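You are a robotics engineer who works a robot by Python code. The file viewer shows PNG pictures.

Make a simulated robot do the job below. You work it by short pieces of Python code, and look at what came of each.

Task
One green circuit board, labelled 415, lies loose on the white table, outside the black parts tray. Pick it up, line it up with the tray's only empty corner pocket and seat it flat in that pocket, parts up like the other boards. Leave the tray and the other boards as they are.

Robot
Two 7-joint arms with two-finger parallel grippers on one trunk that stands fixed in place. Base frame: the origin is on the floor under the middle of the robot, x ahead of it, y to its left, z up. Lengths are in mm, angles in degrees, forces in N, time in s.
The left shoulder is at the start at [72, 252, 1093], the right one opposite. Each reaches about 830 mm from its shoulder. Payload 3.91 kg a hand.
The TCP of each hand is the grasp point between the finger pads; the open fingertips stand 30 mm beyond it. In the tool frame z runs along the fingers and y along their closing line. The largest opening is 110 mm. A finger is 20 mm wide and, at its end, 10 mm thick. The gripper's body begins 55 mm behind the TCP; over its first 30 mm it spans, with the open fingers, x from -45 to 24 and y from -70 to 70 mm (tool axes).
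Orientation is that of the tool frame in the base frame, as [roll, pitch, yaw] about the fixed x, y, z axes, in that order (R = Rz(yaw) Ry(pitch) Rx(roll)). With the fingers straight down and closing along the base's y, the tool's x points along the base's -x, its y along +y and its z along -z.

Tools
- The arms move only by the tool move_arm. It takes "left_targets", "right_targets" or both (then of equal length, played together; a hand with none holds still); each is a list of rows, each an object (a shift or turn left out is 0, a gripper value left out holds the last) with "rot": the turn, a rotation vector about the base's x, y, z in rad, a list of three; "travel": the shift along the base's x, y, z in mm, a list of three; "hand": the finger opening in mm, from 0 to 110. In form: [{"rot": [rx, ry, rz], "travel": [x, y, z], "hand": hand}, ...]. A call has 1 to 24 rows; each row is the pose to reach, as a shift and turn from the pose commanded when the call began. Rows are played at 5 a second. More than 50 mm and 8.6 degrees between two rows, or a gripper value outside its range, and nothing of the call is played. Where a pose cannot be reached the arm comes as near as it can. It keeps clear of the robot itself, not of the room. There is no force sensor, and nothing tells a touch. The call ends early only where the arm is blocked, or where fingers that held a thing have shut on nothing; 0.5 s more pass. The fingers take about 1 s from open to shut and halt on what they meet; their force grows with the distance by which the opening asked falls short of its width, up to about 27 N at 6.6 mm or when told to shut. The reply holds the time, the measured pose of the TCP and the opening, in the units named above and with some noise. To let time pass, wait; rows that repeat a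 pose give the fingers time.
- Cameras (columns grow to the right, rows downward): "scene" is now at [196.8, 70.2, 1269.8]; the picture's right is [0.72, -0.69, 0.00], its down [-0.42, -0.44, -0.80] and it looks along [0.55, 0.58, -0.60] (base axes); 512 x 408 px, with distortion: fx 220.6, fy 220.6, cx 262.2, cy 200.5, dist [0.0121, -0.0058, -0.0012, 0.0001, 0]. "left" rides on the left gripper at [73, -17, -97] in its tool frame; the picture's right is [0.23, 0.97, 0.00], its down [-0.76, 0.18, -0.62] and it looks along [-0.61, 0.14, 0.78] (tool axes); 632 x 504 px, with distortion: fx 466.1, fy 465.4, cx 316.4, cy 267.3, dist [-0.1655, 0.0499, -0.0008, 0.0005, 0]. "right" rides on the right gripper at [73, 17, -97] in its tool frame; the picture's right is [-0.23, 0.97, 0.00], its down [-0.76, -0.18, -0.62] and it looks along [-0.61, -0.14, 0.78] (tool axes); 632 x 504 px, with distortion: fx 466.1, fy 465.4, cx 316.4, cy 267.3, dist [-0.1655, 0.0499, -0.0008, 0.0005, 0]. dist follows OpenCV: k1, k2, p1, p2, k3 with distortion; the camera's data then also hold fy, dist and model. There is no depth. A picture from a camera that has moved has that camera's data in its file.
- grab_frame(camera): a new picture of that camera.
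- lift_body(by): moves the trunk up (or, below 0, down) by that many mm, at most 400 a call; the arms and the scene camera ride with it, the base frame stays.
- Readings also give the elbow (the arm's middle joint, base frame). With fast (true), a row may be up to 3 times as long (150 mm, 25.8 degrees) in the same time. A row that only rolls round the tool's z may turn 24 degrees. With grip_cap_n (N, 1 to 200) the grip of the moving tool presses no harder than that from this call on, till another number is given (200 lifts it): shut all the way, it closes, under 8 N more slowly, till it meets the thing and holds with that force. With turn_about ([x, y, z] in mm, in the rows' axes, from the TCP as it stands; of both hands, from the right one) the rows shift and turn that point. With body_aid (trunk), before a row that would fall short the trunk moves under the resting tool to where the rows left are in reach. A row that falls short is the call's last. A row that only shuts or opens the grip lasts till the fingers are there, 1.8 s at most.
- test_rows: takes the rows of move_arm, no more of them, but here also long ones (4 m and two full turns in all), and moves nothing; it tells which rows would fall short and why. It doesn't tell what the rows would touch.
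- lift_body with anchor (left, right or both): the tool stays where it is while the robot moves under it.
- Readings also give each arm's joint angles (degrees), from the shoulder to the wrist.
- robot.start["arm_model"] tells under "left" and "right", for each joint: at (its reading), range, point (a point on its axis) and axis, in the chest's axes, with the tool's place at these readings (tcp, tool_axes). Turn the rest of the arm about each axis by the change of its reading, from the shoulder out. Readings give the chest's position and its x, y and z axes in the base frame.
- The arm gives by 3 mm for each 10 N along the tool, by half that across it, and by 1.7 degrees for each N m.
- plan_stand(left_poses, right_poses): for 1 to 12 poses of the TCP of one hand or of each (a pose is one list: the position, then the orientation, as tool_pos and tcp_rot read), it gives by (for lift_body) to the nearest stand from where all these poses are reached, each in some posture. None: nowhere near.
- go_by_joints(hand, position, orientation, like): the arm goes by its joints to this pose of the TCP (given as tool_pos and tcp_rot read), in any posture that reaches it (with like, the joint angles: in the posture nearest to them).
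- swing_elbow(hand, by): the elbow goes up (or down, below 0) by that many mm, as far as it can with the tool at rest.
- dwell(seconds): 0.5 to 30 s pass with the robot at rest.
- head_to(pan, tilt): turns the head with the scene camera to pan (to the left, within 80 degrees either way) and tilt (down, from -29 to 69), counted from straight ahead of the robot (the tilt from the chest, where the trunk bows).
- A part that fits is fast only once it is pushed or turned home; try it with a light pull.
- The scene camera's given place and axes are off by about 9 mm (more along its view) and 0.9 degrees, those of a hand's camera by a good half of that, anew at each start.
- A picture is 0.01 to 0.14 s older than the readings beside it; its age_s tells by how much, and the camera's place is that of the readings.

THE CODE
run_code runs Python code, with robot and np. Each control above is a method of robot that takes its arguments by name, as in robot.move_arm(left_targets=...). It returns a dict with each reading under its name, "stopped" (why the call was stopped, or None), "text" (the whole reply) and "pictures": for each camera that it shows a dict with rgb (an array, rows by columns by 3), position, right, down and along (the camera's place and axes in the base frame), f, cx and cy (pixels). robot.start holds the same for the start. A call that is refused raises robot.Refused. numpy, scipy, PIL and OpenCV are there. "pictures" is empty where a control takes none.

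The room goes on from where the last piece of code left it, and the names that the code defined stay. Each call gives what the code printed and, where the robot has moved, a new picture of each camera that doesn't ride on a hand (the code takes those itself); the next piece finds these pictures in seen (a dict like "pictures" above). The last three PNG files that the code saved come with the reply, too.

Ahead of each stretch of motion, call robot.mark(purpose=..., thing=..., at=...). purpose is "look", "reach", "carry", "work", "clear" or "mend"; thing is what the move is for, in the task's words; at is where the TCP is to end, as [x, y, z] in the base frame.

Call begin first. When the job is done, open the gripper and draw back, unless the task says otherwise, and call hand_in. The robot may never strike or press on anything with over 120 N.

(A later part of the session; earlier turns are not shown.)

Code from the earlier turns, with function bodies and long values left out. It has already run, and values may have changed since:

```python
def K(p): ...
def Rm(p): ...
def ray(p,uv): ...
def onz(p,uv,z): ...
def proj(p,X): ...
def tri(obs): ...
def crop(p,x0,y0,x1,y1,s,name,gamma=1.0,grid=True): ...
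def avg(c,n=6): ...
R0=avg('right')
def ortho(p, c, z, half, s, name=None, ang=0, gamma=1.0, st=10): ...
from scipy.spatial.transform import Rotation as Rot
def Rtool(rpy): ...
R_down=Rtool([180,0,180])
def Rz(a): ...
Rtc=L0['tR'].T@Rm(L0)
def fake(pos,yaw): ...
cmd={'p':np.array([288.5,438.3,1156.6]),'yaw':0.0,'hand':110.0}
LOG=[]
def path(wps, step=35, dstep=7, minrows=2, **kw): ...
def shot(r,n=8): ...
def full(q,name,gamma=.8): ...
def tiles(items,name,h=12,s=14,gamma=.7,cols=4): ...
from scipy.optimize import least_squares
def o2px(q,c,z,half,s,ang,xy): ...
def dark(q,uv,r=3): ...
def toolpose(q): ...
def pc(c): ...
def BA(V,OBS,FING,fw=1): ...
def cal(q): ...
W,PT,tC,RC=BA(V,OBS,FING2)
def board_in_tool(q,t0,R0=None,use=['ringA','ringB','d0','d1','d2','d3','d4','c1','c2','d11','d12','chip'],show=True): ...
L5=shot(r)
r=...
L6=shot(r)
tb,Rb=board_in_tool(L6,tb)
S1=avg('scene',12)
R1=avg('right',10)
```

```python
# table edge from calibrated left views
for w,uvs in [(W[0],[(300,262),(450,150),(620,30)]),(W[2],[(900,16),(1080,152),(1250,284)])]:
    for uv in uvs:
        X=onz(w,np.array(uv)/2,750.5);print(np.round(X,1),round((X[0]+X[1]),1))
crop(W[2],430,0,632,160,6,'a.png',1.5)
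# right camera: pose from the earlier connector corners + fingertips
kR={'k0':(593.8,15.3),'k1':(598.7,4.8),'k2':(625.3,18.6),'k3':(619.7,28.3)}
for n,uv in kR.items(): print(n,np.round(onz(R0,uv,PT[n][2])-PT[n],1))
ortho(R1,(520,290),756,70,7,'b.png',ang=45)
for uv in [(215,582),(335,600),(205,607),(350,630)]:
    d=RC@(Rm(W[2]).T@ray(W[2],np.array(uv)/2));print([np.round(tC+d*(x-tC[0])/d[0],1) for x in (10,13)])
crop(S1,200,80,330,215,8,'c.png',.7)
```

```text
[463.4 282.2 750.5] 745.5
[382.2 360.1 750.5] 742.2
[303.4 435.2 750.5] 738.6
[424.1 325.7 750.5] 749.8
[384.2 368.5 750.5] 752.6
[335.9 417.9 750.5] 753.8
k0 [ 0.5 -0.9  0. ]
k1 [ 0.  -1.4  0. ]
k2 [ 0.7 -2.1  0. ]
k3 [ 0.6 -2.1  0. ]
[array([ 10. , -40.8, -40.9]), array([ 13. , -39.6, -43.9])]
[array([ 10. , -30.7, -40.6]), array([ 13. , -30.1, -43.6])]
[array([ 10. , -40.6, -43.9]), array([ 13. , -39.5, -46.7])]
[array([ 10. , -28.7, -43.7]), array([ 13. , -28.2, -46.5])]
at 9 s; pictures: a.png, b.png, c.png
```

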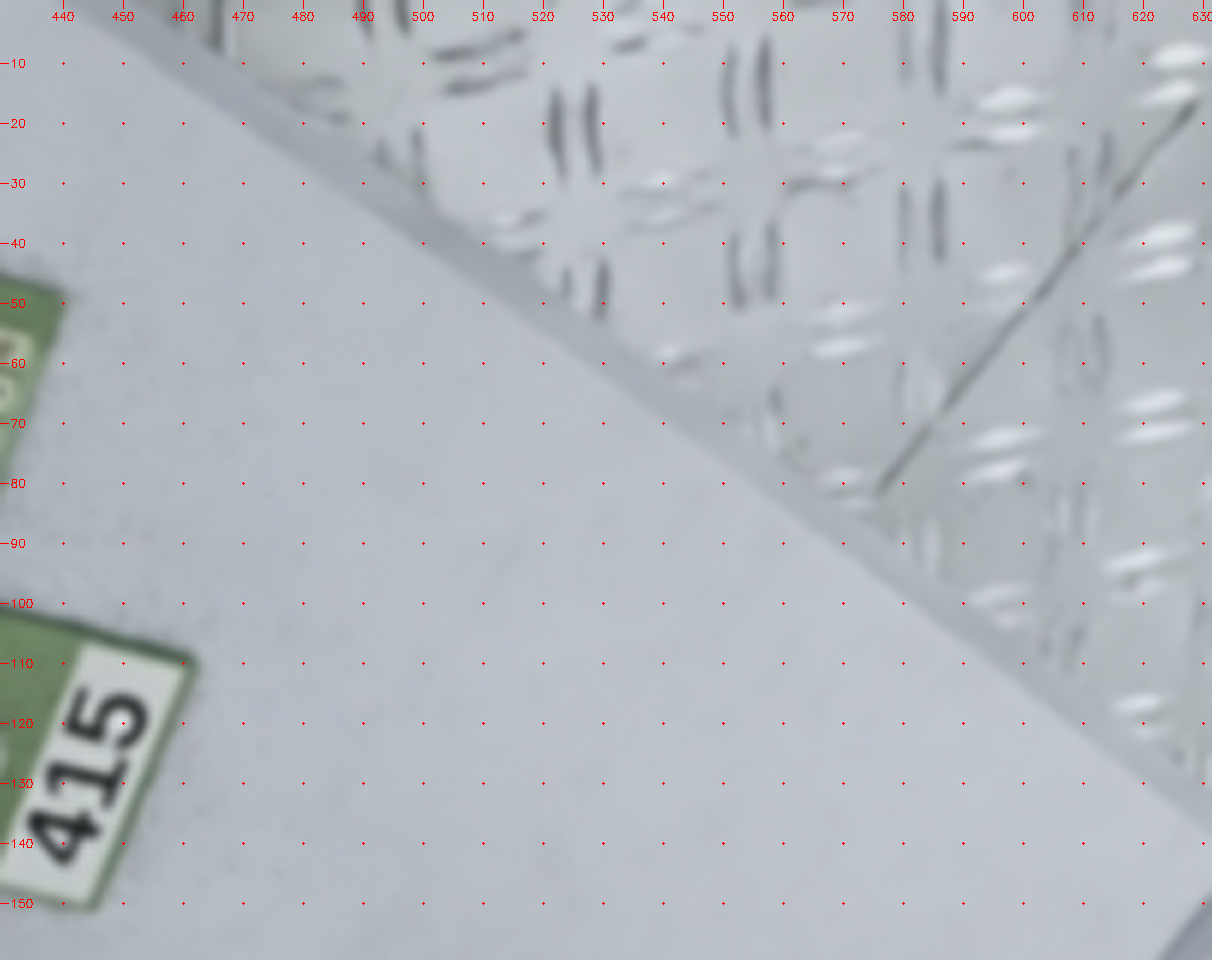

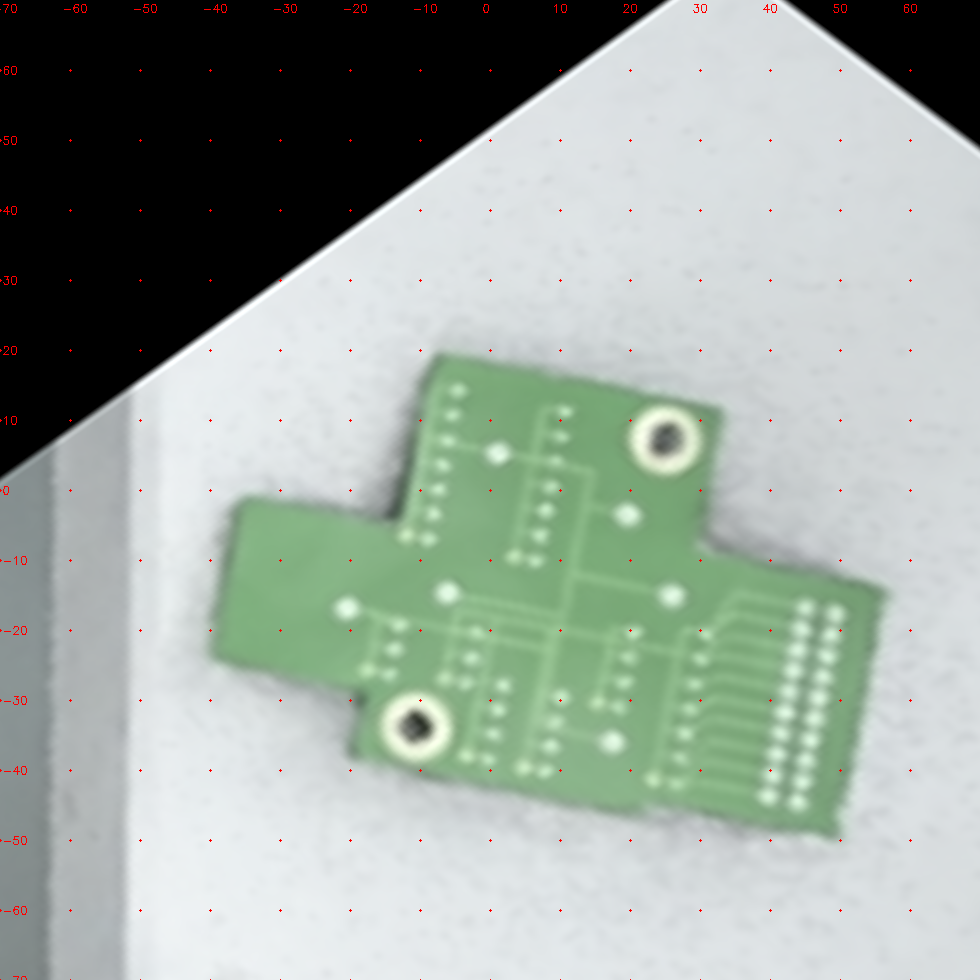

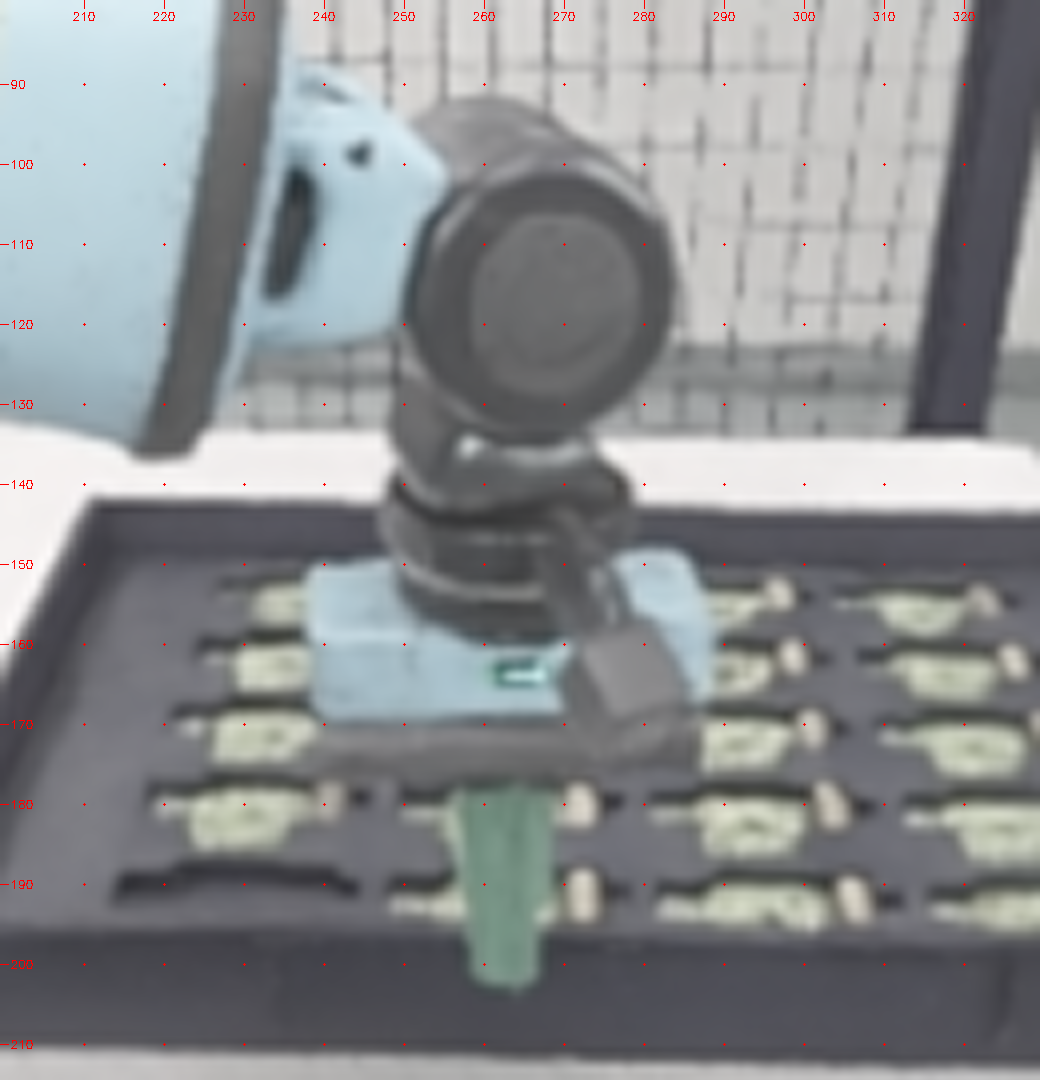

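```python
# inverted board pose from the right camera (outline corners; u,v as in the top view of the board)
cor=[((-44,11),(210,657)),((-44,-13),(239,494)),((-22,-38.5),(432,352)),((18,-38.5),(726,409)),((43.5,-18),(889,589)),((43.5,18),(836,839)),((-22,20.5),(347,757)),((10.5,-32.3),(665,440)),((-14.5,14.6),(416,727))]
uvR=np.array([o2px(R1,(520,290),756,70,7,45,b) for a,b in cor]);Bc=np.array([[a[0],a[1],-1.6] for a,b in cor])
def invpose(x,tilt=6.0):
    R_=Rz(x[2])@Rot.from_euler('y',-tilt,degrees=True).as_matrix()@np.diag([1,-1,-1.]);return np.array([x[0],x[1],750.5+8.4-30*np.sin(np.radians(tilt))]),R_
so=least_squares(lambda x:(proj(R1,Bc@invpose(x)[1].T+invpose(x)[0])-uvR).ravel(),[530,280,35]);print(so.x,so.fun.std())
IB=so.x+np.array([-.5,1.6,0])
AM=robot.start['arm_model']['left']
def FK(q,r=None):
    r=r or LOG[-1];Cp=np.array(r['chest position']);CR=np.array(r['chest axes']).T
    R_=np.eye(3);t=np.zeros(3);pts=[]
    for i in range(7):
        a=np.array(AM['axis'][i]);p=np.array(AM['point'][i]);pts.append(Cp+CR@(R_@p+t))
        Ri=Rot.from_rotvec(a/np.linalg.norm(a)*np.radians(q[i]-AM['at'][i])).as_matrix()
        t=t+R_@(p-Ri@p);R_=R_@Ri
    return Cp+CR@(R_@np.array(AM['tcp'])+t),CR@R_@np.array(AM['tool_axes']).T,np.array(pts)
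for r_ in LOG:
    p,R_,pts=FK(r_['left_joint angles'],r_);print(np.round(p-r_['left_tool_pos'],1),np.round(Rot.from_matrix(R_@Rtool(r_['left_tcp_rot']).T).as_rotvec(degrees=True),1),np.round(pts[3]-r_['left_elbow']))
def Rlev(phi,alpha,roll=0):
    d=np.array([np.cos(np.radians(phi)),np.sin(np.radians(phi)),0]);Z=np.array([0,0,1.]);a=np.radians(alpha)
    z=d*np.cos(a)-Z*np.sin(a);x=-Z*np.cos(a)-d*np.sin(a)
    return np.array([x,np.cross(z,x),z]).T@Rz(roll)
rng=np.array(AM['range'])
def IK(p,R_,q0,w=.02):
    def f(q):
        a,b,_=FK(q);return np.concatenate([a-p,3*Rot.from_matrix(b@R_.T).as_rotvec(degrees=True),w*(q-q0)])
    s=least_squares(f,np.clip(q0,rng[:,0]+1,rng[:,1]-1),bounds=(rng[:,0],rng[:,1]));return s.x,np.abs(s.fun[:6]).max()
Tb,Rb_=invpose(IB);tip=Tb+Rb_@np.array([14,-9,0]);print('tip',tip)
q=np.array(LOG[-1]['left_joint angles'])
for p,R_ in [((500,330,930),Rlev(45,70)),((470,280,880),Rlev(38,45)),((470,262,820),Rlev(34.5,25)),((515,282,765),Rlev(34.5,8))]:
    q,e=IK(np.array(p),R_,q);print(np.round(q),round(e,1),np.round(FK(q)[2][[3,5]]).tolist())
```

```text
[540.52337875 278.56537661  32.75536613] 0.43141609099338996
[-0.5 -0.4 -1. ] [-0.  -0.   0.2] [-2.  5. -0.]
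[ 0.5  1.6 -0.5] [ 0.1 -0.   0.1] [-2. -0.  2.]
[ 1.5  0.9 -0.9] [ 0.1 -0.   0. ] [1. 2. 0.]
[ 2.   1.2 -1.5] [ 0.1 -0.2  0. ] [0. 1. 1.]
[ 0.7  0.1 -0.3] [ 0.1  0.1 -0. ] [-1. -2.  2.]
[-1.1  0.3  1.7] [-0.   0.   0.1] [ 1.  3. -1.]
tip [546.86323811 295.26752178 757.22754459]
[-15. 134.  35. 117.  88. -66. 106.] 0.0 [[261.0, 482.0, 1246.0], [454.0, 284.0, 1109.0]]
[-29. 146.  37. 134.  51. -81. 143.] 0.0 [[329.0, 425.0, 1219.0], [364.0, 197.0, 1014.0]]
[ -59.  147.   47.  128.   21. -110.  143.] 0.0 [[363.0, 415.0, 1077.0], [328.0, 164.0, 900.0]]
[ -66.  147.   41.  114.    3. -106.  143.] 12.7 [[357.0, 417.0, 1041.0], [356.0, 201.0, 821.0]]
at 9 s; pictures: none, as the robot has not moved
```

```python
def mkFK(side):
    A=robot.start['arm_model'][side];ax=np.array(A['axis']);ax/=np.linalg.norm(ax,axis=1)[:,None];P_=np.array(A['point']);at=np.array(A['at'])
    def fk(q,r=None):
        r=r or LOG[-1];Cp=np.array(r['chest position']);CR=np.array(r['chest axes']).T
        Rs=Rot.from_rotvec(ax*np.radians(np.array(q)-at)[:,None]).as_matrix();R_=np.eye(3);t=np.zeros(3);pts=[]
        for i in range(7):
            pts.append(Cp+CR@(R_@P_[i]+t));t=t+R_@(P_[i]-Rs[i]@P_[i]);R_=R_@Rs[i]
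        return Cp+CR@(R_@np.array(A['tcp'])+t),CR@R_@np.array(A['tool_axes']).T,np.array(pts)
    return fk
FKs={s:mkFK(s) for s in ('left','right')}
def IK(side,p,R_,q0,w=.02):
    def f(q):
        a,b,_=FKs[side](q);return np.concatenate([a-p,3*Rot.from_matrix(b@R_.T).as_rotvec(degrees=True),w*(q-q0)])
    s=least_squares(f,np.clip(q0,rng[:,0]+1,rng[:,1]-1),bounds=(rng[:,0],rng[:,1]),max_nfev=60);return s.x,np.abs(s.fun[:6]).max()
rs=np.random.RandomState(0)
Rp=Rlev(33,8);Pp=np.array([546.9,295.3,761.5])-30*Rp[:,2]
for side in ('left','right'):
    out=[]
    for k in range(30):
        q,e=IK(side,Pp,Rp,rs.uniform(rng[:,0],rng[:,1]),w=.001)
        if e<.5: out.append(np.round(np.concatenate([q,FKs[side](q)[2][3]])).astype(int).tolist())
    print(side);[print(o) for o in sorted(out,key=lambda o:o[-1])]
CUR={'left':(cmd['p'].copy(),Rtool([-179.8,-.1,-128])),'right':(np.array([455.2,81.3,1104.5]),R_down.copy())}
def rowsfor(side,poses):
    p0,R0_=CUR[side];return [{'travel':[float(v) for v in np.array(p)-p0],'rot':[float(v) for v in Rot.from_matrix(R_@R0_.T).as_rotvec()]} for p,R_ in poses]
up=np.array([0,0,70])
for side in ('left','right'):
  for sg in (1,-1):
    ps=[((480,290 if side=='left' else 200,900),Rlev(36 if side=='left' else 20,50)),(Pp+up,Rp),(Pp,Rp),(Pp+up,Rp),(Pp+up,Rlev(33,8,sg*90)),(Pp+up,Rlev(33,8,sg*180)),(Pp+[0,0,5],Rlev(40,12,180))]
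    try: print(side,sg,robot.test_rows(**{side+'_targets':rowsfor(side,ps)})['text'])
    except Exception as e: print(side,sg,e)
```

```text
left
[24, -1, -12, 107, -71, -49, 67, 64, 241, 760]
[26, 7, -19, 107, -67, -57, 71, 76, 284, 762]
[23, -8, -7, 107, 107, 41, -116, 58, 203, 764]
[22, -11, -4, 107, 106, 38, -118, 57, 187, 767]
[22, -15, -1, 107, 104, 34, -120, 56, 167, 772]
[22, -17, 1, 107, 103, 32, -121, 57, 154, 775]
[22, -20, 3, 107, -77, -29, 58, 58, 141, 780]
[34, 22, -34, 107, 121, 73, -100, 115, 359, 780]
[22, -23, 6, 107, -78, -26, 56, 60, 125, 786]
[38, 26, -41, 107, -56, -78, 83, 134, 382, 793]
[40, 29, -45, 107, -54, -81, 85, 145, 394, 801]
[40, 29, -45, 107, 126, 81, -95, 146, 395, 801]
[44, 32, -51, 107, -51, -85, 89, 162, 409, 814]
[76, 41, -92, 107, -30, -104, 110, 266, 447, 904]
right
[60, -23, -67, 53, -63, -33, 86, 230, -96, 844]
[60, -23, -67, 53, -63, -33, 86, 230, -96, 844]
[60, -23, -67, 53, 117, 33, -94, 230, -96, 844]
[60, -23, -67, 53, 117, 33, -94, 230, -96, 844]
[60, -23, -67, 53, -63, -33, 86, 230, -96, 844]
[61, -23, -67, 53, -63, -33, 86, 232, -97, 845]
[76, -20, -92, 53, 136, 45, -79, 286, -108, 882]
[76, -20, -92, 53, -44, -45, 101, 286, -108, 882]
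[78, -20, -96, 53, -41, -47, 103, 292, -107, 889]
[80, -21, -99, 53, 141, 48, -75, 297, -106, 895]
left 1 left hand would fall short: row 3, 4, 6, 7 (row 3: joint 1, 2, 6 at its end (1 is at the shoulder); short by 51.0 mm and 0.0 degrees; another posture of the arm reaches the last pose; with body_aid the robot looks for a place from which the rows are in reach)
left -1 left hand would fall short: row 3, 4, 5, 6, 7 (row 3: joint 1, 2, 6 at its end (1 is at the shoulder); short by 51.0 mm and 0.0 degrees; another posture of the arm reaches the last pose; with body_aid the robot looks for a place from which the rows are in reach)
right 1 right hand would fall short: row 2, 3, 4, 5, 6, 7 (row 2: the arm would meet the robot's body; short by 49.0 mm and 20.0 degrees; the last pose is in reach with the trunk moved by -50.0 mm; with body_aid the robot looks for a place from which the rows are in reach)
right -1 right hand would fall short: row 2, 3, 4, 5, 6, 7 (row 2: the arm would meet the robot's body; short by 49.0 mm and 20.0 degrees; the last pose is in reach with the trunk moved by -50.0 mm; with body_aid the robot looks for a place from which the rows are in reach)
at 9 s; pictures: scene
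```

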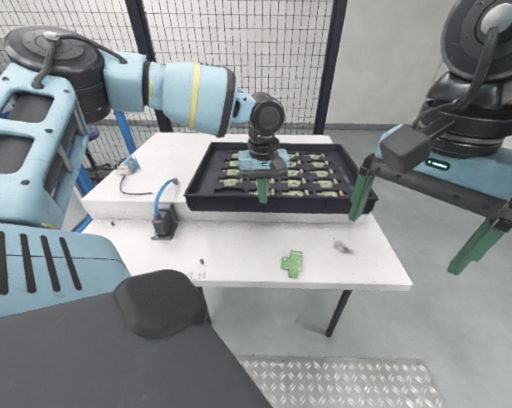

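```python
def pose6(p,R_): return [float(v) for v in p]+[float(v) for v in Rot.from_matrix(R_).as_euler('xyz',degrees=True)]
d33=np.array([np.cos(np.radians(33)),np.sin(np.radians(33)),0])
rp=[(Pp+up*.5-d33*20,Rp),(Pp,Rp),(Pp+up,Rp),(Pp+up,Rlev(33,8,90)),(Pp+up,Rlev(33,8,180)),(Pp+[0,0,5],Rlev(40,12,180))]
lp=[((570,315,790),Rz(128)@R_down),((570,315,900),Rz(128)@R_down),((555,544,903),Rz(45)@R_down),((555,544,970),Rz(45)@R_down)]
print(robot.plan_stand(right_poses=[pose6(*a) for a in rp])['text'])
print(robot.plan_stand(left_poses=[pose6(*a) for a in lp])['text'])
for dz in (50,100,150):
    D=np.array([0,0,dz])
    for sg in (1,-1):
        ps=[((480,170,900+dz),Rlev(20,50)),(Pp+up*.5-d33*20+D,Rp),(Pp+D,Rp),(Pp+up+D,Rp),(Pp+up+D,Rlev(33,8,sg*90)),(Pp+up+D,Rlev(33,8,sg*180)),(Pp+[0,0,5]+D,Rlev(40,12,180))]
        print(dz,sg,robot.test_rows(right_targets=rowsfor('right',ps))['text'])
    ps=[(np.array(p)+D,Rz(y)@R_down) for p,y in [((570,315,960),90),((570,315,900),128),((570,315,790),128),((570,315,970),100),((555,544,970),45),((555,544,903),45)]]
    print(dz,'left',robot.test_rows(left_targets=rowsfor('left',ps))['text'])
```

```text
by: None
by: 0.0
50 1 right hand would fall short: row 2, 3, 4, 5, 6, 7 (row 2: the arm would meet the robot's body; short by 57.0 mm and 18.0 degrees; another posture of the arm reaches the last pose; with body_aid the robot looks for a place from which the rows are in reach)
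50 -1 right hand would fall short: row 2, 3, 4, 5, 6, 7 (row 2: the arm would meet the robot's body; short by 57.0 mm and 18.0 degrees; another posture of the arm reaches the last pose; with body_aid the robot looks for a place from which the rows are in reach)
50 left every row is in reach
100 1 right hand would fall short: row 2, 3, 4, 5, 6, 7 (row 2: the arm would meet the robot's body; short by 45.0 mm and 14.0 degrees; another posture of the arm reaches the last pose; with body_aid the robot looks for a place from which the rows are in reach)
100 -1 right hand would fall short: row 2, 3, 4, 5, 6, 7 (row 2: the arm would meet the robot's body; short by 45.0 mm and 14.0 degrees; another posture of the arm reaches the last pose; with body_aid the robot looks for a place from which the rows are in reach)
100 left every row is in reach
150 1 right hand would fall short: row 2, 3, 4, 5, 6, 7 (row 2: the arm would meet the robot's body; short by 35.0 mm and 11.0 degrees; another posture of the arm reaches the last pose; with body_aid the robot looks for a place from which the rows are in reach)
150 -1 right hand would fall short: row 2, 3, 4, 5, 6, 7 (row 2: the arm would meet the robot's body; short by 35.0 mm and 11.0 degrees; another posture of the arm reaches the last pose; with body_aid the robot looks for a place from which the rows are in reach)
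150 left every row is in reach
at 9 s; pictures: scene
```

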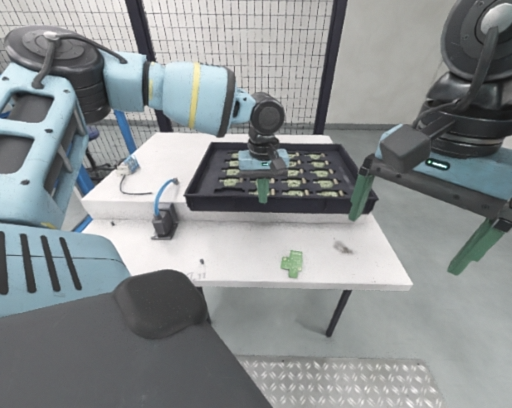

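```python
for dz in (0,50,100,150,220):
    D=np.array([0,0,dz])
    for al in (8,15,22):
        Rp=Rlev(33,al);Pp=np.array([546.9,295.3,761.5])-30*Rp[:,2]
        ps=[((480,290,900+dz),Rlev(36,50)),(Pp+up*.5+D,Rlev(33,al+8)),(Pp+D,Rp),(Pp+up+D,Rlev(33,al+8)),(Pp+up+D,Rlev(33,al+8,90)),(Pp+up+D,Rlev(33,al+8,179)),(Pp+[0,0,5]+D,Rlev(20,24,179))]
        print(dz,al,robot.test_rows(left_targets=rowsfor('left',ps))['text'][:150])
Rp=Rlev(33,8);Pp=np.array([546.9,295.3,761.5])-30*Rp[:,2]
print(robot.plan_stand(left_poses=[pose6(*a) for a in rp])['text'])
for a in rp: print(robot.plan_stand(right_poses=[pose6(*a)])['text'])
```

```text
0 8 left hand would fall short: row 3, 6, 7 (row 3: joint 1, 2 at its end (1 is at the shoulder); short by 29.0 mm and 6.0 degrees; another posture of the
0 15 left hand would fall short: row 3, 6, 7 (row 3: joint 1, 2 at its end (1 is at the shoulder); short by 13.0 mm and 3.0 degrees; another posture of the
0 22 left hand would fall short: row 6, 7 (row 6: joint 1, 7 at its end (1 is at the shoulder); short by 2.0 mm and 112.0 degrees; another posture of the a
50 8 left hand would fall short: row 6, 7 (row 6: joint 1, 7 at its end (1 is at the shoulder); short by 2.0 mm and 112.0 degrees; another posture of the a
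50 15 left hand would fall short: row 6, 7 (row 6: joint 1, 7 at its end (1 is at the shoulder); short by 1.0 mm and 111.0 degrees; another posture of the a
50 22 left hand would fall short: row 6, 7 (row 6: joint 1, 7 at its end (1 is at the shoulder); short by 1.0 mm and 108.0 degrees; another posture of the a
100 8 left hand would fall short: row 6 (row 6: the arm would meet the other arm; short by 1.0 mm and 223.0 degrees; another posture of the arm reaches the 
100 15 left hand would fall short: row 6 (row 6: the arm would meet the other arm; short by 0.0 mm and 233.0 degrees; another posture of the arm reaches the 
100 22 left hand would fall short: row 6, 7 (row 6: the arm would meet the other arm; short by 1.0 mm and 234.0 degrees; another posture of the arm reaches t
150 8 left hand would fall short: row 6 (row 6: the arm would meet the other arm; short by 0.0 mm and 244.0 degrees; another posture of the arm reaches the 
150 15 left hand would fall short: row 6 (row 6: the arm would meet the other arm; short by 1.0 mm and 245.0 degrees; another posture of the arm reaches the 
150 22 left hand would fall short: row 6 (row 6: the arm would meet the other arm; short by 0.0 mm and 246.0 degrees; another posture of the arm reaches the 
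220 8 left hand would fall short: row 6 (row 6: the arm would meet the other arm; short by 0.0 mm and 252.0 degrees; another posture of the arm reaches the 
220 15 left hand would fall short: row 6 (row 6: the arm would meet the other arm; short by 0.0 mm and 249.0 degrees; another posture of the arm reaches the 
220 22 left hand would fall short: row 6, 7 (row 6: the arm would meet the other arm; short by 0.0 mm and 244.0 degrees; another posture of the arm reaches t
by: 0.0
by: -100.0
by: None
by: None
by: None
by: -100.0
by: -200.0
at 9 s; pictures: scene
```

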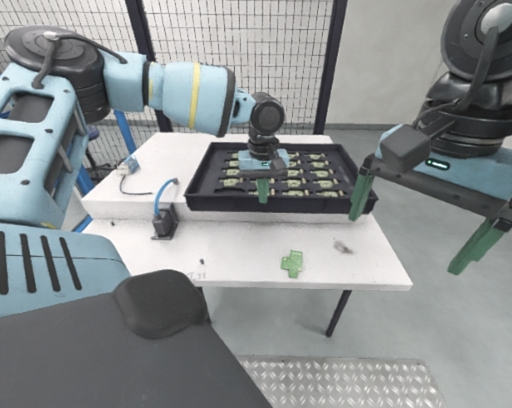

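```python
from scipy.spatial.transform import Slerp
C={'p':cmd['p'].copy(),'R':CUR['left'][1].copy(),'hand':0.0}
def mkrows(wps,step=30,dstep=7,minrows=1):
    rows=[];ps=[];p0=C['p'];R0_=C['R'];p,R_,h=p0,R0_,C['hand'];prev=np.zeros(3)
    for (P_,Q_,H_) in wps:
        P_=np.array(P_,float);H_=h if H_ is None else H_;Q_=R_ if Q_ is None else Q_
        ang=np.degrees(Rot.from_matrix(Q_@R_.T).magnitude())
        n=max(minrows,int(np.ceil(np.linalg.norm(P_-p)/step)),int(np.ceil(ang/dstep)))
        sl=Slerp([0,1],Rot.from_matrix([R_,Q_]))
        for i in range(1,n+1):
            s=i/n;Ri=sl(s).as_matrix();rv=Rot.from_matrix(Ri@R0_.T).as_rotvec();a=np.linalg.norm(rv)
            if a>1e-6:
                alt=rv*(a-2*np.pi)/a
                if np.linalg.norm(alt-prev)<np.linalg.norm(rv-prev): rv=alt
            prev=rv
            row={'travel':[float(v) for v in p+(P_-p)*s-p0],'rot':[float(v) for v in rv]}
            if H_!=h: row['hand']=float(h+(H_-h)*s) if abs(H_-h)/n>3.5 else float(H_)
            rows.append(row)
        p,R_,h=P_,Q_,H_
    return rows,(p,R_,h)
def go(wps,step=30,dstep=7,minrows=1,**kw):
    rows,(p,R_,h)=mkrows(wps,step,dstep,minrows)
    t=robot.test_rows(left_targets=rows)['text']
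    if 'every row' not in t: raise RuntimeError(t)
    r=robot.move_arm(left_targets=rows,**kw);LOG.append(r)
    if r['stopped']: C.update(p=np.array(r['left_tool_pos']),R=Rtool(r['left_tcp_rot']),hand=h)
    else: C.update(p=p,R=R_,hand=h)
    rep(r,len(rows));return r
def rep(r,n=0):
    print(n,'rows; stopped',r['stopped'],'t',r['t'],'cmd',np.round(C['p'],1),'read',r['left_tool_pos'],'rot err',np.round(Rot.from_matrix(Rtool(r['left_tcp_rot'])@C['R'].T).as_rotvec(degrees=True),1),'gap',r['left_finger_gap'],r['left_joint angles'],'elbow',r['left_elbow'],'chest',r['chest position'])
def shot(r,n=6):
    q=avg('left',n);q['tp']=np.array(r['left_tool_pos']);q['tR']=Rtool(r['left_tcp_rot']);q['gap']=r['left_finger_gap'];q['cp']=C['p'].copy()
    Rc=Rm(q)@Rtc.T;b=Rot.from_matrix([Rc,q['tR']]).mean().as_matrix();a=(q['position']-Rc@np.array([71.5,-17.5,-97])+q['tp'])/2
    Rc=b@RC;q.update(position=a+b@tC,right=Rc[:,0],down=Rc[:,1],along=Rc[:,2],T=a,TR=b);print('T',np.round(a,1),'T-cmd',np.round(a-C['p'],1));return q
robot.mark(purpose='mend',thing='green circuit board 415',at=[521,278,766])
r=go([((500,335,945),Rlev(46,80),45),((470,255,885),Rlev(37,60),90)],step=32)
M1=shot(r);full(M1,'a.png')
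ortho(M1,(520,290),756,70,7,'b.png',ang=45);
```

```text
6 rows; stopped None t 11.1 cmd [470. 255. 885.] read [467.5, 253.9, 886.4] rot err [-0.2 -0.2  0.1] gap 90.5 [-31.2, 139.2, 47.4, 129.6, 65.7, -75.5, 127.8] elbow [316.1, 456.0, 1207.5] chest [54.2, 0.3, 1104.9]
T [467.2 254.3 886.1] T-cmd [-2.8 -0.7  1.1]
at 11 s; pictures: scene, a.png, b.png
```

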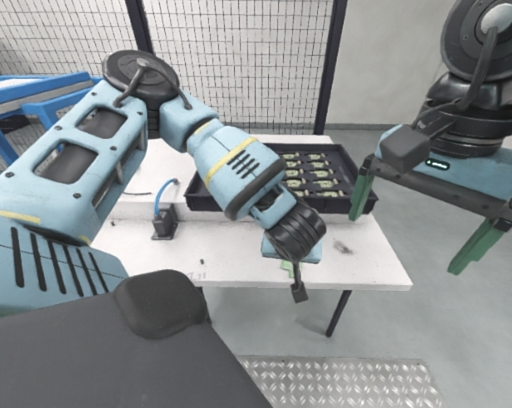

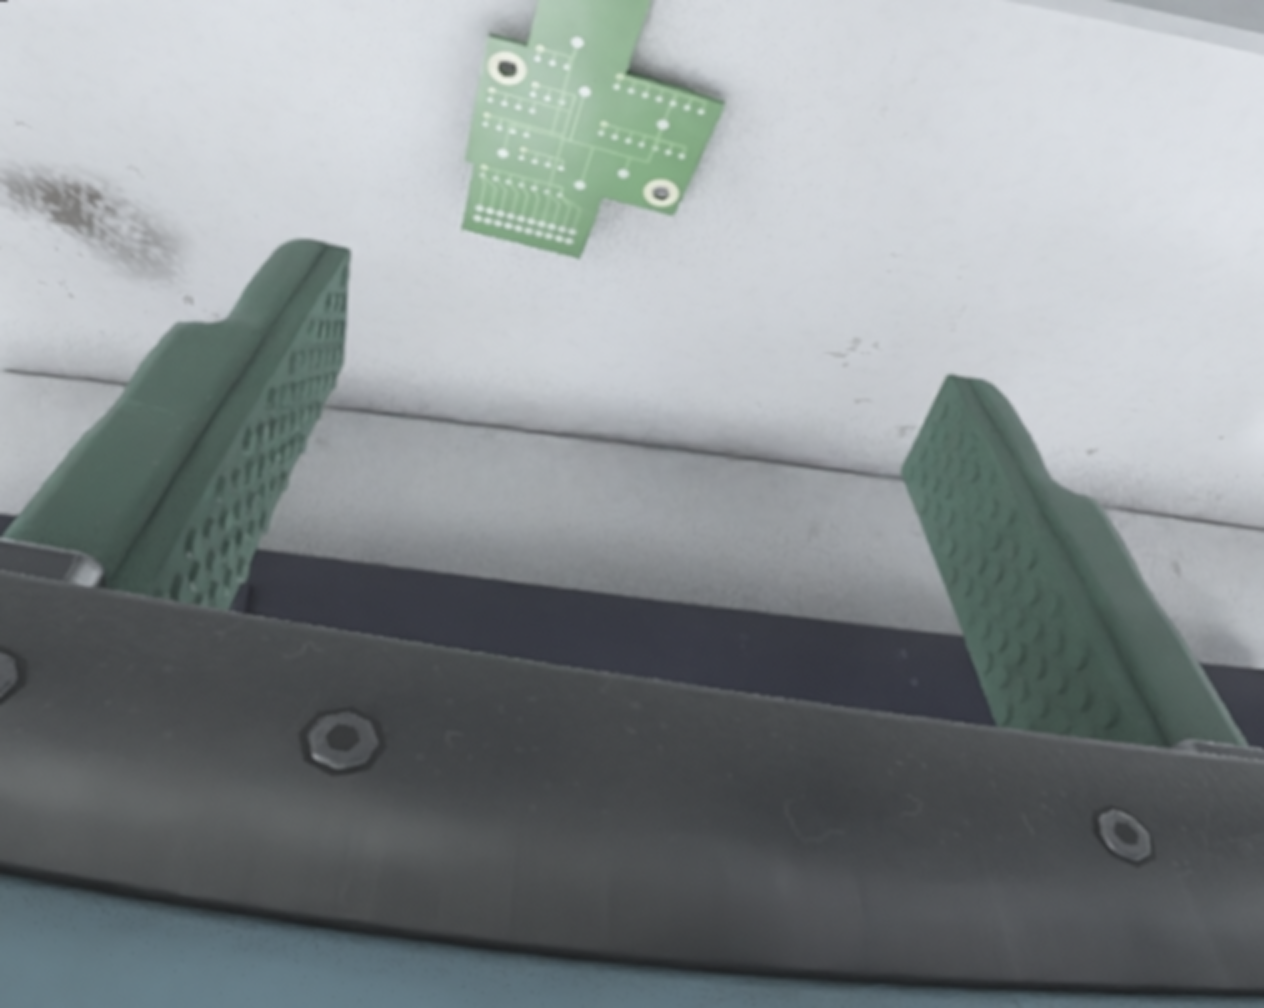

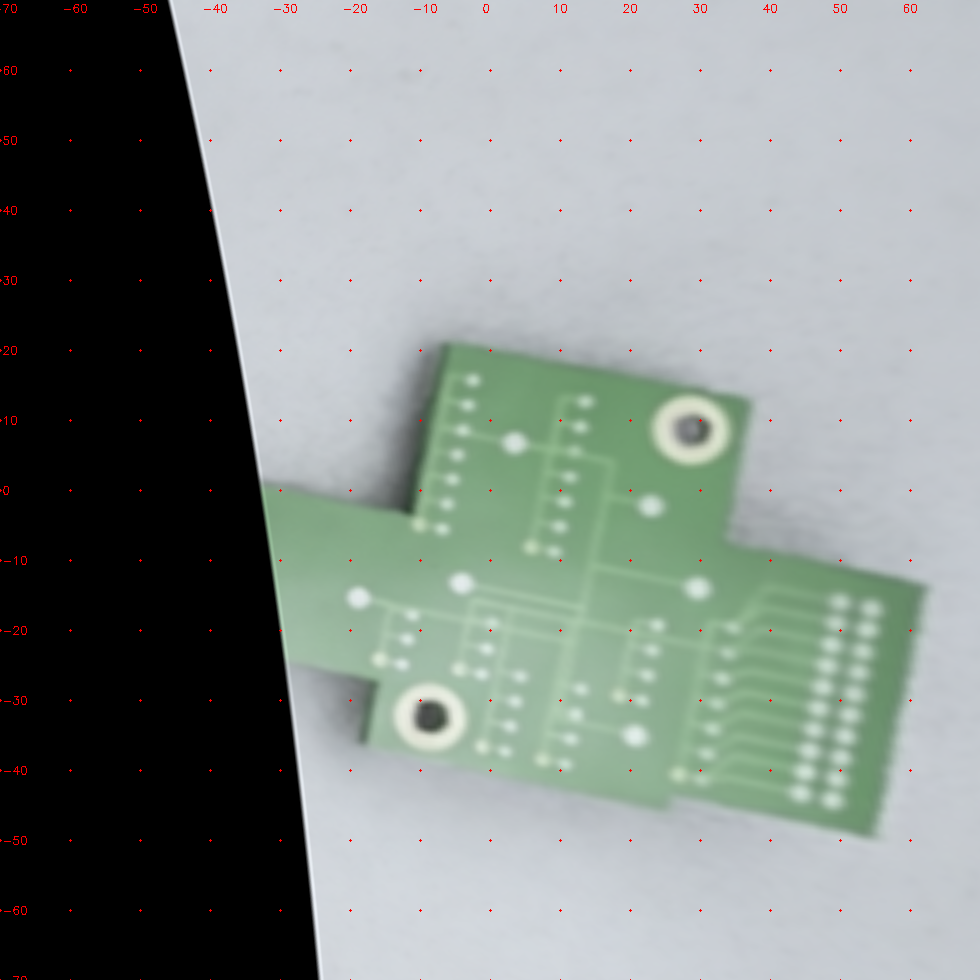

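```python
cor1=[((-22,-38.5),(447,343)),((18,-38.5),(753,399)),((43.5,-18),(930,586)),((43.5,18),(877,839)),((-22,20.5),(368,746)),((18,20.5),(669,809)),((18,-18),(726,543)),((10.5,-32.3),(690,430)),((-14.5,14.6),(430,717))]
uvM=np.array([o2px(M1,(520,290),756,70,7,45,b) for a,b in cor1]);B1=np.array([[a[0],a[1],-1.6] for a,b in cor1])
def ip6(x): return x[:3],Rot.from_euler('xyz',[x[5],-x[4],x[3]],degrees=True).as_matrix()@np.diag([1,-1,-1.])
so=least_squares(lambda x:(proj(M1,B1@ip6(x)[1].T+ip6(x)[0])-uvM).ravel(),[540,280,756,33,6,0]);print(np.round(so.x,1),so.fun.std())
IB6=so.x
for uv in [(1050,11),(1250,50),(1150,7)]:
    X=onz(M1,np.array(uv)/2,750.5);print(X,X[0]+X[1])
print(onz(M1,dark(M1,(431,200),4),750)-PT['t0'],onz(M1,dark(M1,(546,225.5),4),750)-PT['t1'])
r=robot.lift_body(by=-70,anchor='right');LOG.append(r);C['p']=C['p']-[0,0,70];rep(r);print(r['text'])
M2=shot(r);full(M2,'a.png')
```

```text
[ 5.411e+02  2.812e+02  7.560e+02  3.300e+01  6.400e+00 -6.000e-01] 0.34714690491986255
[427.29307946 322.22143473 750.5       ] 749.5145141936554
[392.54485548 355.44275095 750.5       ] 747.9876064293894
[408.54418884 332.49297973 750.5       ] 741.0371685671589
[0.36795252 0.07430459 0.48826435] [-0.14448807  0.01797229  0.51501513]
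0 rows; stopped None t 12.9 cmd [470. 255. 815.] read [468.6, 255.0, 816.1] rot err [-0.   0.3  0.1] gap 90.5 [-20.5, 144.3, 38.9, 131.3, 67.4, -68.7, 132.2] elbow [323.3, 430.2, 1174.3] chest [65.7, 0.4, 1040.3]
t: 12.9
left_tool_pos: [468.6, 255.0, 816.1]
left_tcp_rot: [179.8, 29.7, -143.0]
left_finger_gap: 90.5
left_joint angles: [-20.5, 144.3, 38.9, 131.3, 67.4, -68.7, 132.2]
left_elbow: [323.3, 430.2, 1174.3]
right_tool_pos: [455.3, 81.4, 1105.0]
right_tcp_rot: [180.0, 0.1, -180.0]
right_finger_gap: 110.2
right_joint angles: [147.6, -6.0, -71.3, 67.1, -73.4, 112.8, -99.7]
right_elbow: [381.9, -187.9, 1167.9]
trunk travel left (down, up): [-289.0, 225.0]
chest position: [65.7, 0.4, 1040.3]
chest axes: [[0.8272, 0.0, -0.562], [0.0, 1.0, 0.0], [0.562, 0.0, 0.8272]]
head pan, tilt: [46.3, 37.0]
T [468.6 256.1 816.1] T-cmd [-1.4  1.1  1.1]
at 13 s; pictures: scene, a.png
```

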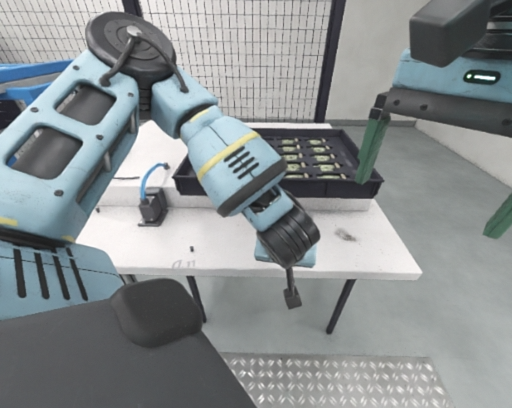

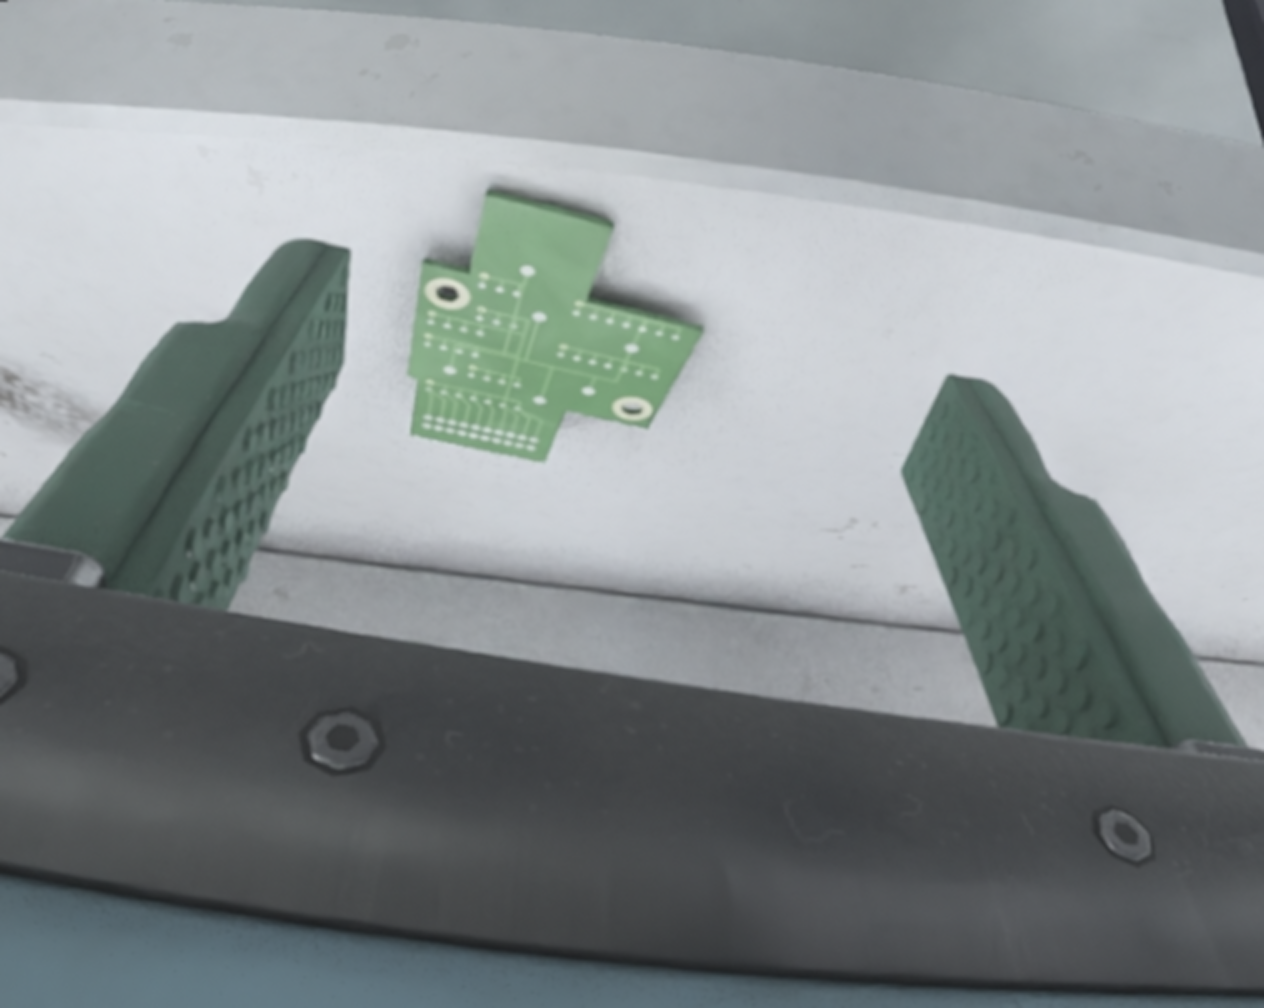

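```python
Tb,Rb_=ip6(IB6);tip=Tb+Rb_@np.array([13,-9,0]);print(tip, (proj(M2,B1[-2:]@Rb_.T+Tb)*2).round())
Rp=Rlev(34.5,9);Pp=np.array([tip[0],tip[1],760.8])-30*Rp[:,2];print(Pp)
# rough hull of the hand for clearance checks (tool axes)
def box(x,y,z,n=5): return np.array([[a,b,c] for a in np.linspace(*x,n) for b in np.linspace(*y,n) for c in np.linspace(*z,n)])
HULL={'body':box((-45,24),(-57,57),(-125,-55),9),'cam':box((-24,24),(-24,24),(-35,2))@RC.T+tC,'wrist':box((-50,50),(-50,50),(-240,-125))}
def clear(p,R_,gap):
    H=dict(HULL);H['fing']=np.vstack([box((-10,10),(s*gap/2,s*(gap/2+10)),(-41,30)) for s in (1,-1)]);H['carr']=np.vstack([box((-14,14),(s*gap/2,s*(gap/2+18)),(-56,-41)) for s in (1,-1)])
    out={}
    for k,v in H.items():
        X=v@R_.T+p;dep=(X[:,0]+X[:,1]-743)*.7071
        out[k]=(round(float(np.maximum(-dep,X[:,2]-750.3).min()),1),round(float(np.maximum(np.maximum(168-dep,X[:,2]-905),840-X[:,2]).min())))
    return out
d_=Rlev(34.5,0)[:,2]
wps=[((490,258,800),Rlev(35.5,35),None),(Pp+[0,0,16]-10*d_,Rlev(34.5,14),None),(Pp+[0,0,5]-2*d_,Rp,None)]
for p,R_,h in wps+[(Pp,Rp,0)]: print(clear(np.array(p),R_,90))
r=go(wps,step=20,dstep=5.5,minrows=2)
R2=avg('right');crop(R2,440,0,632,150,6,'a.png');M3=shot(r);full(M3,'b.png')
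```

```text
[547.06059247 295.80402003 757.35417429] [[628. 411.]
 [442. 297.]]
[522.64119764 279.02103494 765.49303395]
{'body': (61.6, 174), 'cam': (111.7, 280), 'wrist': (103.3, 229), 'fing': (24.3, 125), 'carr': (61.7, 179)}
{'body': (21.2, 168), 'cam': (66.2, 234), 'wrist': (78.5, 235), 'fing': (14.2, 95), 'carr': (27.5, 161)}
{'body': (7.2, 165), 'cam': (52.2, 220), 'wrist': (68.9, 233), 'fing': (5.6, 88), 'carr': (12.8, 155)}
{'body': (5.2, 163), 'cam': (50.2, 218), 'wrist': (67.0, 231), 'fing': (0.6, 86), 'carr': (7.8, 153)}
Traceback (most recent call last):
  File "code25", line 17, in <module>
    r=go(wps,step=20,dstep=5.5,minrows=2)
  File "code23", line 25, in go
    if 'every row' not in t: raise RuntimeError(t)
                             ^^^^^^^^^^^^^^^^^^^^^
RuntimeError: left hand would fall short: row 11 (row 11: joint 2, 6 at its end (1 is at the shoulder); short by 5.0 mm and 2.0 degrees; another posture of the arm reaches the last pose; with body_aid the robot looks for a place from which the rows are in reach)
at 13 s; pictures: scene
```

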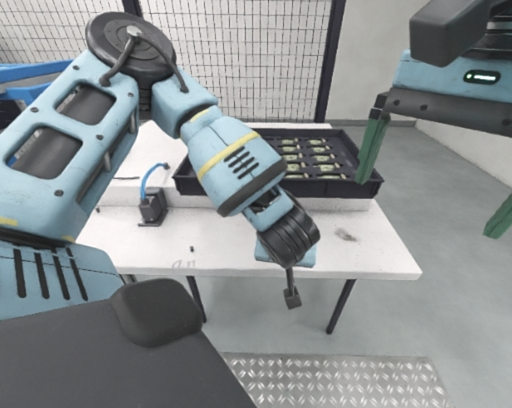

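```python
def tr(wps):
    rows,_=mkrows(wps,step=500,dstep=60);return robot.test_rows(left_targets=rows)['text'][:135]
for phi in (34.5,33,30):
    for al in (9,11,13,15):
        Rp=Rlev(phi,al);Pp=np.array([tip[0],tip[1],760.8])-30*Rp[:,2]
        print(phi,al,tr([((490,258,800),Rlev(35.5,35),None),(Pp+[0,0,5],Rp,None),(Pp,Rp,None),(Pp+[0,0,10],Rp,None)]))
for dz in (-20,30,60,100):
    Rp=Rlev(33,9);Pp=np.array([tip[0],tip[1],760.8+dz])-30*Rp[:,2]
    print(dz,tr([((490,258,800),Rlev(35.5,35),None),(Pp,Rp,None)]))
```

```text
34.5 9 left hand would fall short: row 4 (row 4: joint 2, 6 at its end (1 is at the shoulder); short by 10.0 mm and 0.0 degrees; another postu
34.5 11 every row is in reach
34.5 13 every row is in reach
34.5 15 every row is in reach
33 9 every row is in reach
33 11 every row is in reach
33 13 every row is in reach
33 15 every row is in reach
30 9 every row is in reach
30 11 every row is in reach
30 13 every row is in reach
30 15 every row is in reach
-20 every row is in reach
30 every row is in reach
60 every row is in reach
100 every row is in reach
at 13 s; pictures: scene
```

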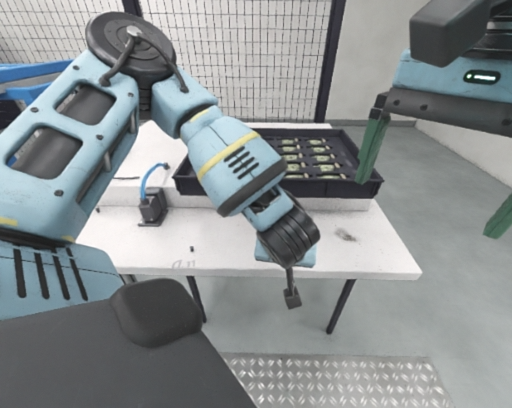

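```python
tip=Tb+Rb_@np.array([17,-9,0])
Rp=Rlev(33,11);Pp=np.array([tip[0],tip[1],760.8])-30*Rp[:,2];print(Pp)
d_=Rlev(33,0)[:,2]
wps=[((492,260,800),Rlev(34.5,36),None),(Pp+[0,0,16]-10*d_,Rlev(33,17),None),(Pp+[0,0,3]-1*d_,Rp,None)]
for p,R_,h in wps+[(Pp,Rp,0)]: print(clear(np.array(p),R_,90))
r=go(wps,step=20,dstep=5.5,minrows=2)
R2=avg('right');crop(R2,440,0,632,150,6,'a.png');M3=shot(r);full(M3,'b.png')
```

```text
[525.69714678 281.9291739  766.52426986]
{'body': (62.6, 169), 'cam': (109.0, 277), 'wrist': (102.9, 223), 'fing': (24.0, 122), 'carr': (62.5, 175)}
{'body': (25.4, 159), 'cam': (64.7, 233), 'wrist': (70.6, 224), 'fing': (13.9, 90), 'carr': (30.8, 153)}
{'body': (6.2, 156), 'cam': (49.0, 217), 'wrist': (64.9, 224), 'fing': (3.7, 81), 'carr': (13.3, 147)}
{'body': (3.2, 155), 'cam': (48.0, 216), 'wrist': (63.9, 223), 'fing': (0.7, 80), 'carr': (10.3, 146)}
11 rows; stopped None t 15.4 cmd [524.9 281.4 769.5] read [525.6, 284.0, 769.0] rot err [-0.4 -0.   0.1] gap 90.5 [-55.6, 147.2, 43.8, 120.8, 8.6, -112.5, 140.3] elbow [373.5, 418.3, 1008.5] chest [65.8, 0.5, 1040.1]
T [525.3 284.2 769. ] T-cmd [ 0.4  2.8 -0.5]
at 15 s; pictures: scene, a.png, b.png
```

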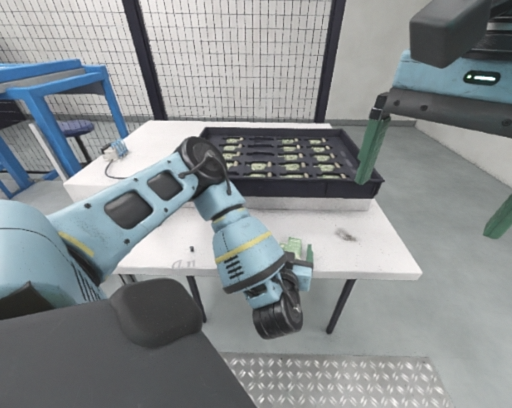

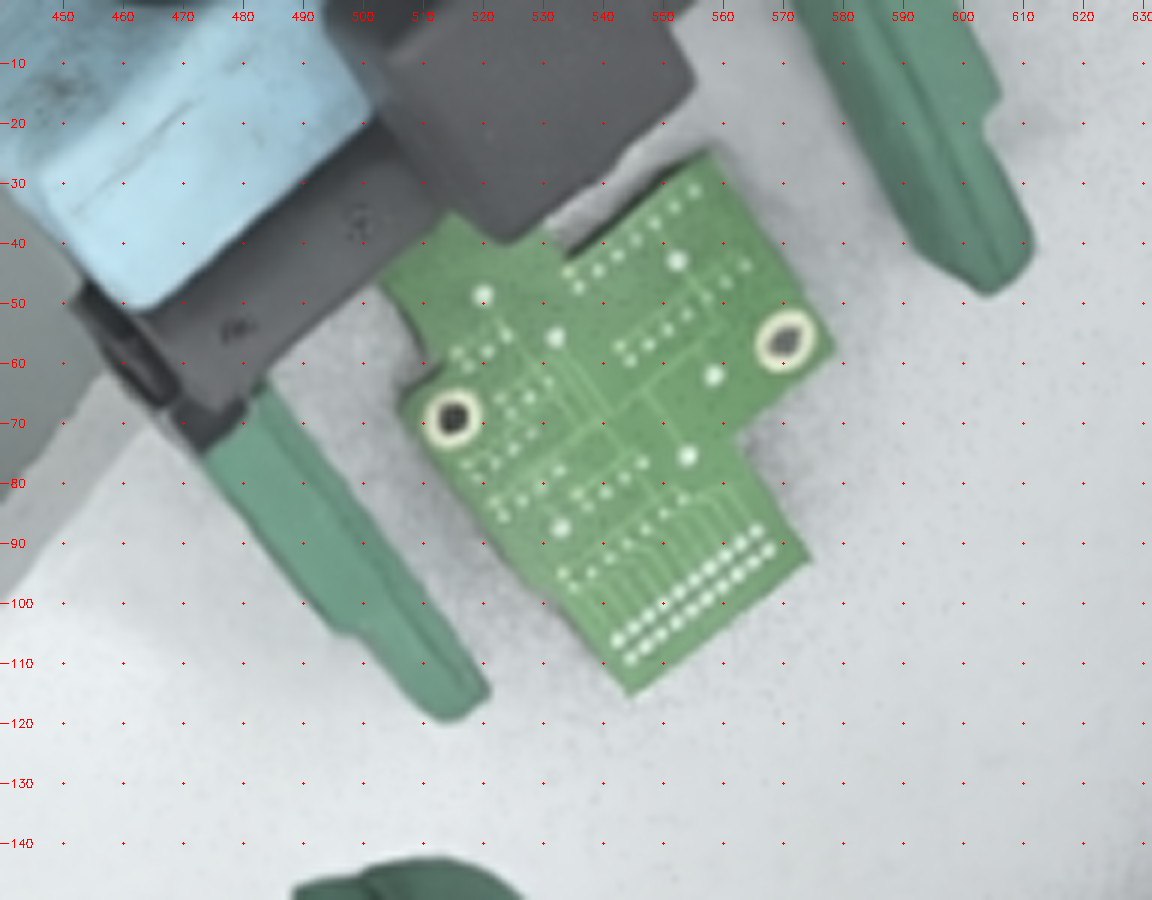

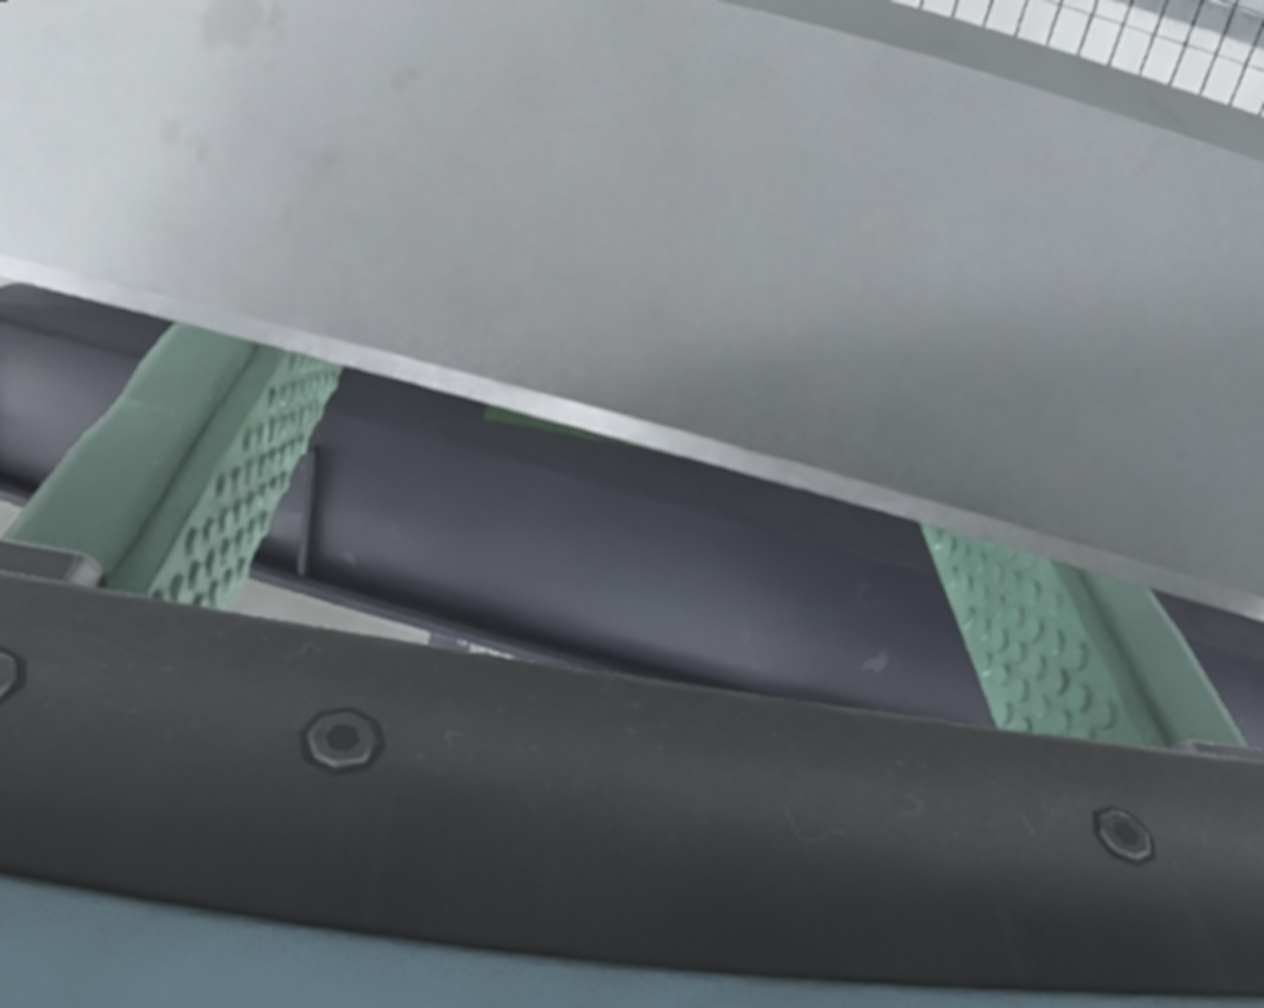

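```python
Pg=Pp+[0.3,-1,0.2]
r=go([(Pg,Rp,78),(Pg,Rp,66),(Pg,Rp,53.5)],grip_cap_n=200)
R3=avg('right');crop(R3,440,0,632,150,6,'a.png');M4=shot(r);full(M4,'b.png')
```

```text
3 rows; stopped None t 16.9 cmd [526.  280.9 766.7] read [525.0, 282.4, 768.1] rot err [-0.1  0.3 -0.1] gap 58.2 [-56.6, 146.8, 44.9, 120.4, 7.9, -112.6, 138.9] elbow [372.7, 417.8, 1000.4] chest [65.7, 0.4, 1040.4]
T [524.6 282.6 767.6] T-cmd [-1.4  1.6  0.8]
at 17 s; pictures: scene, a.png, b.png
```

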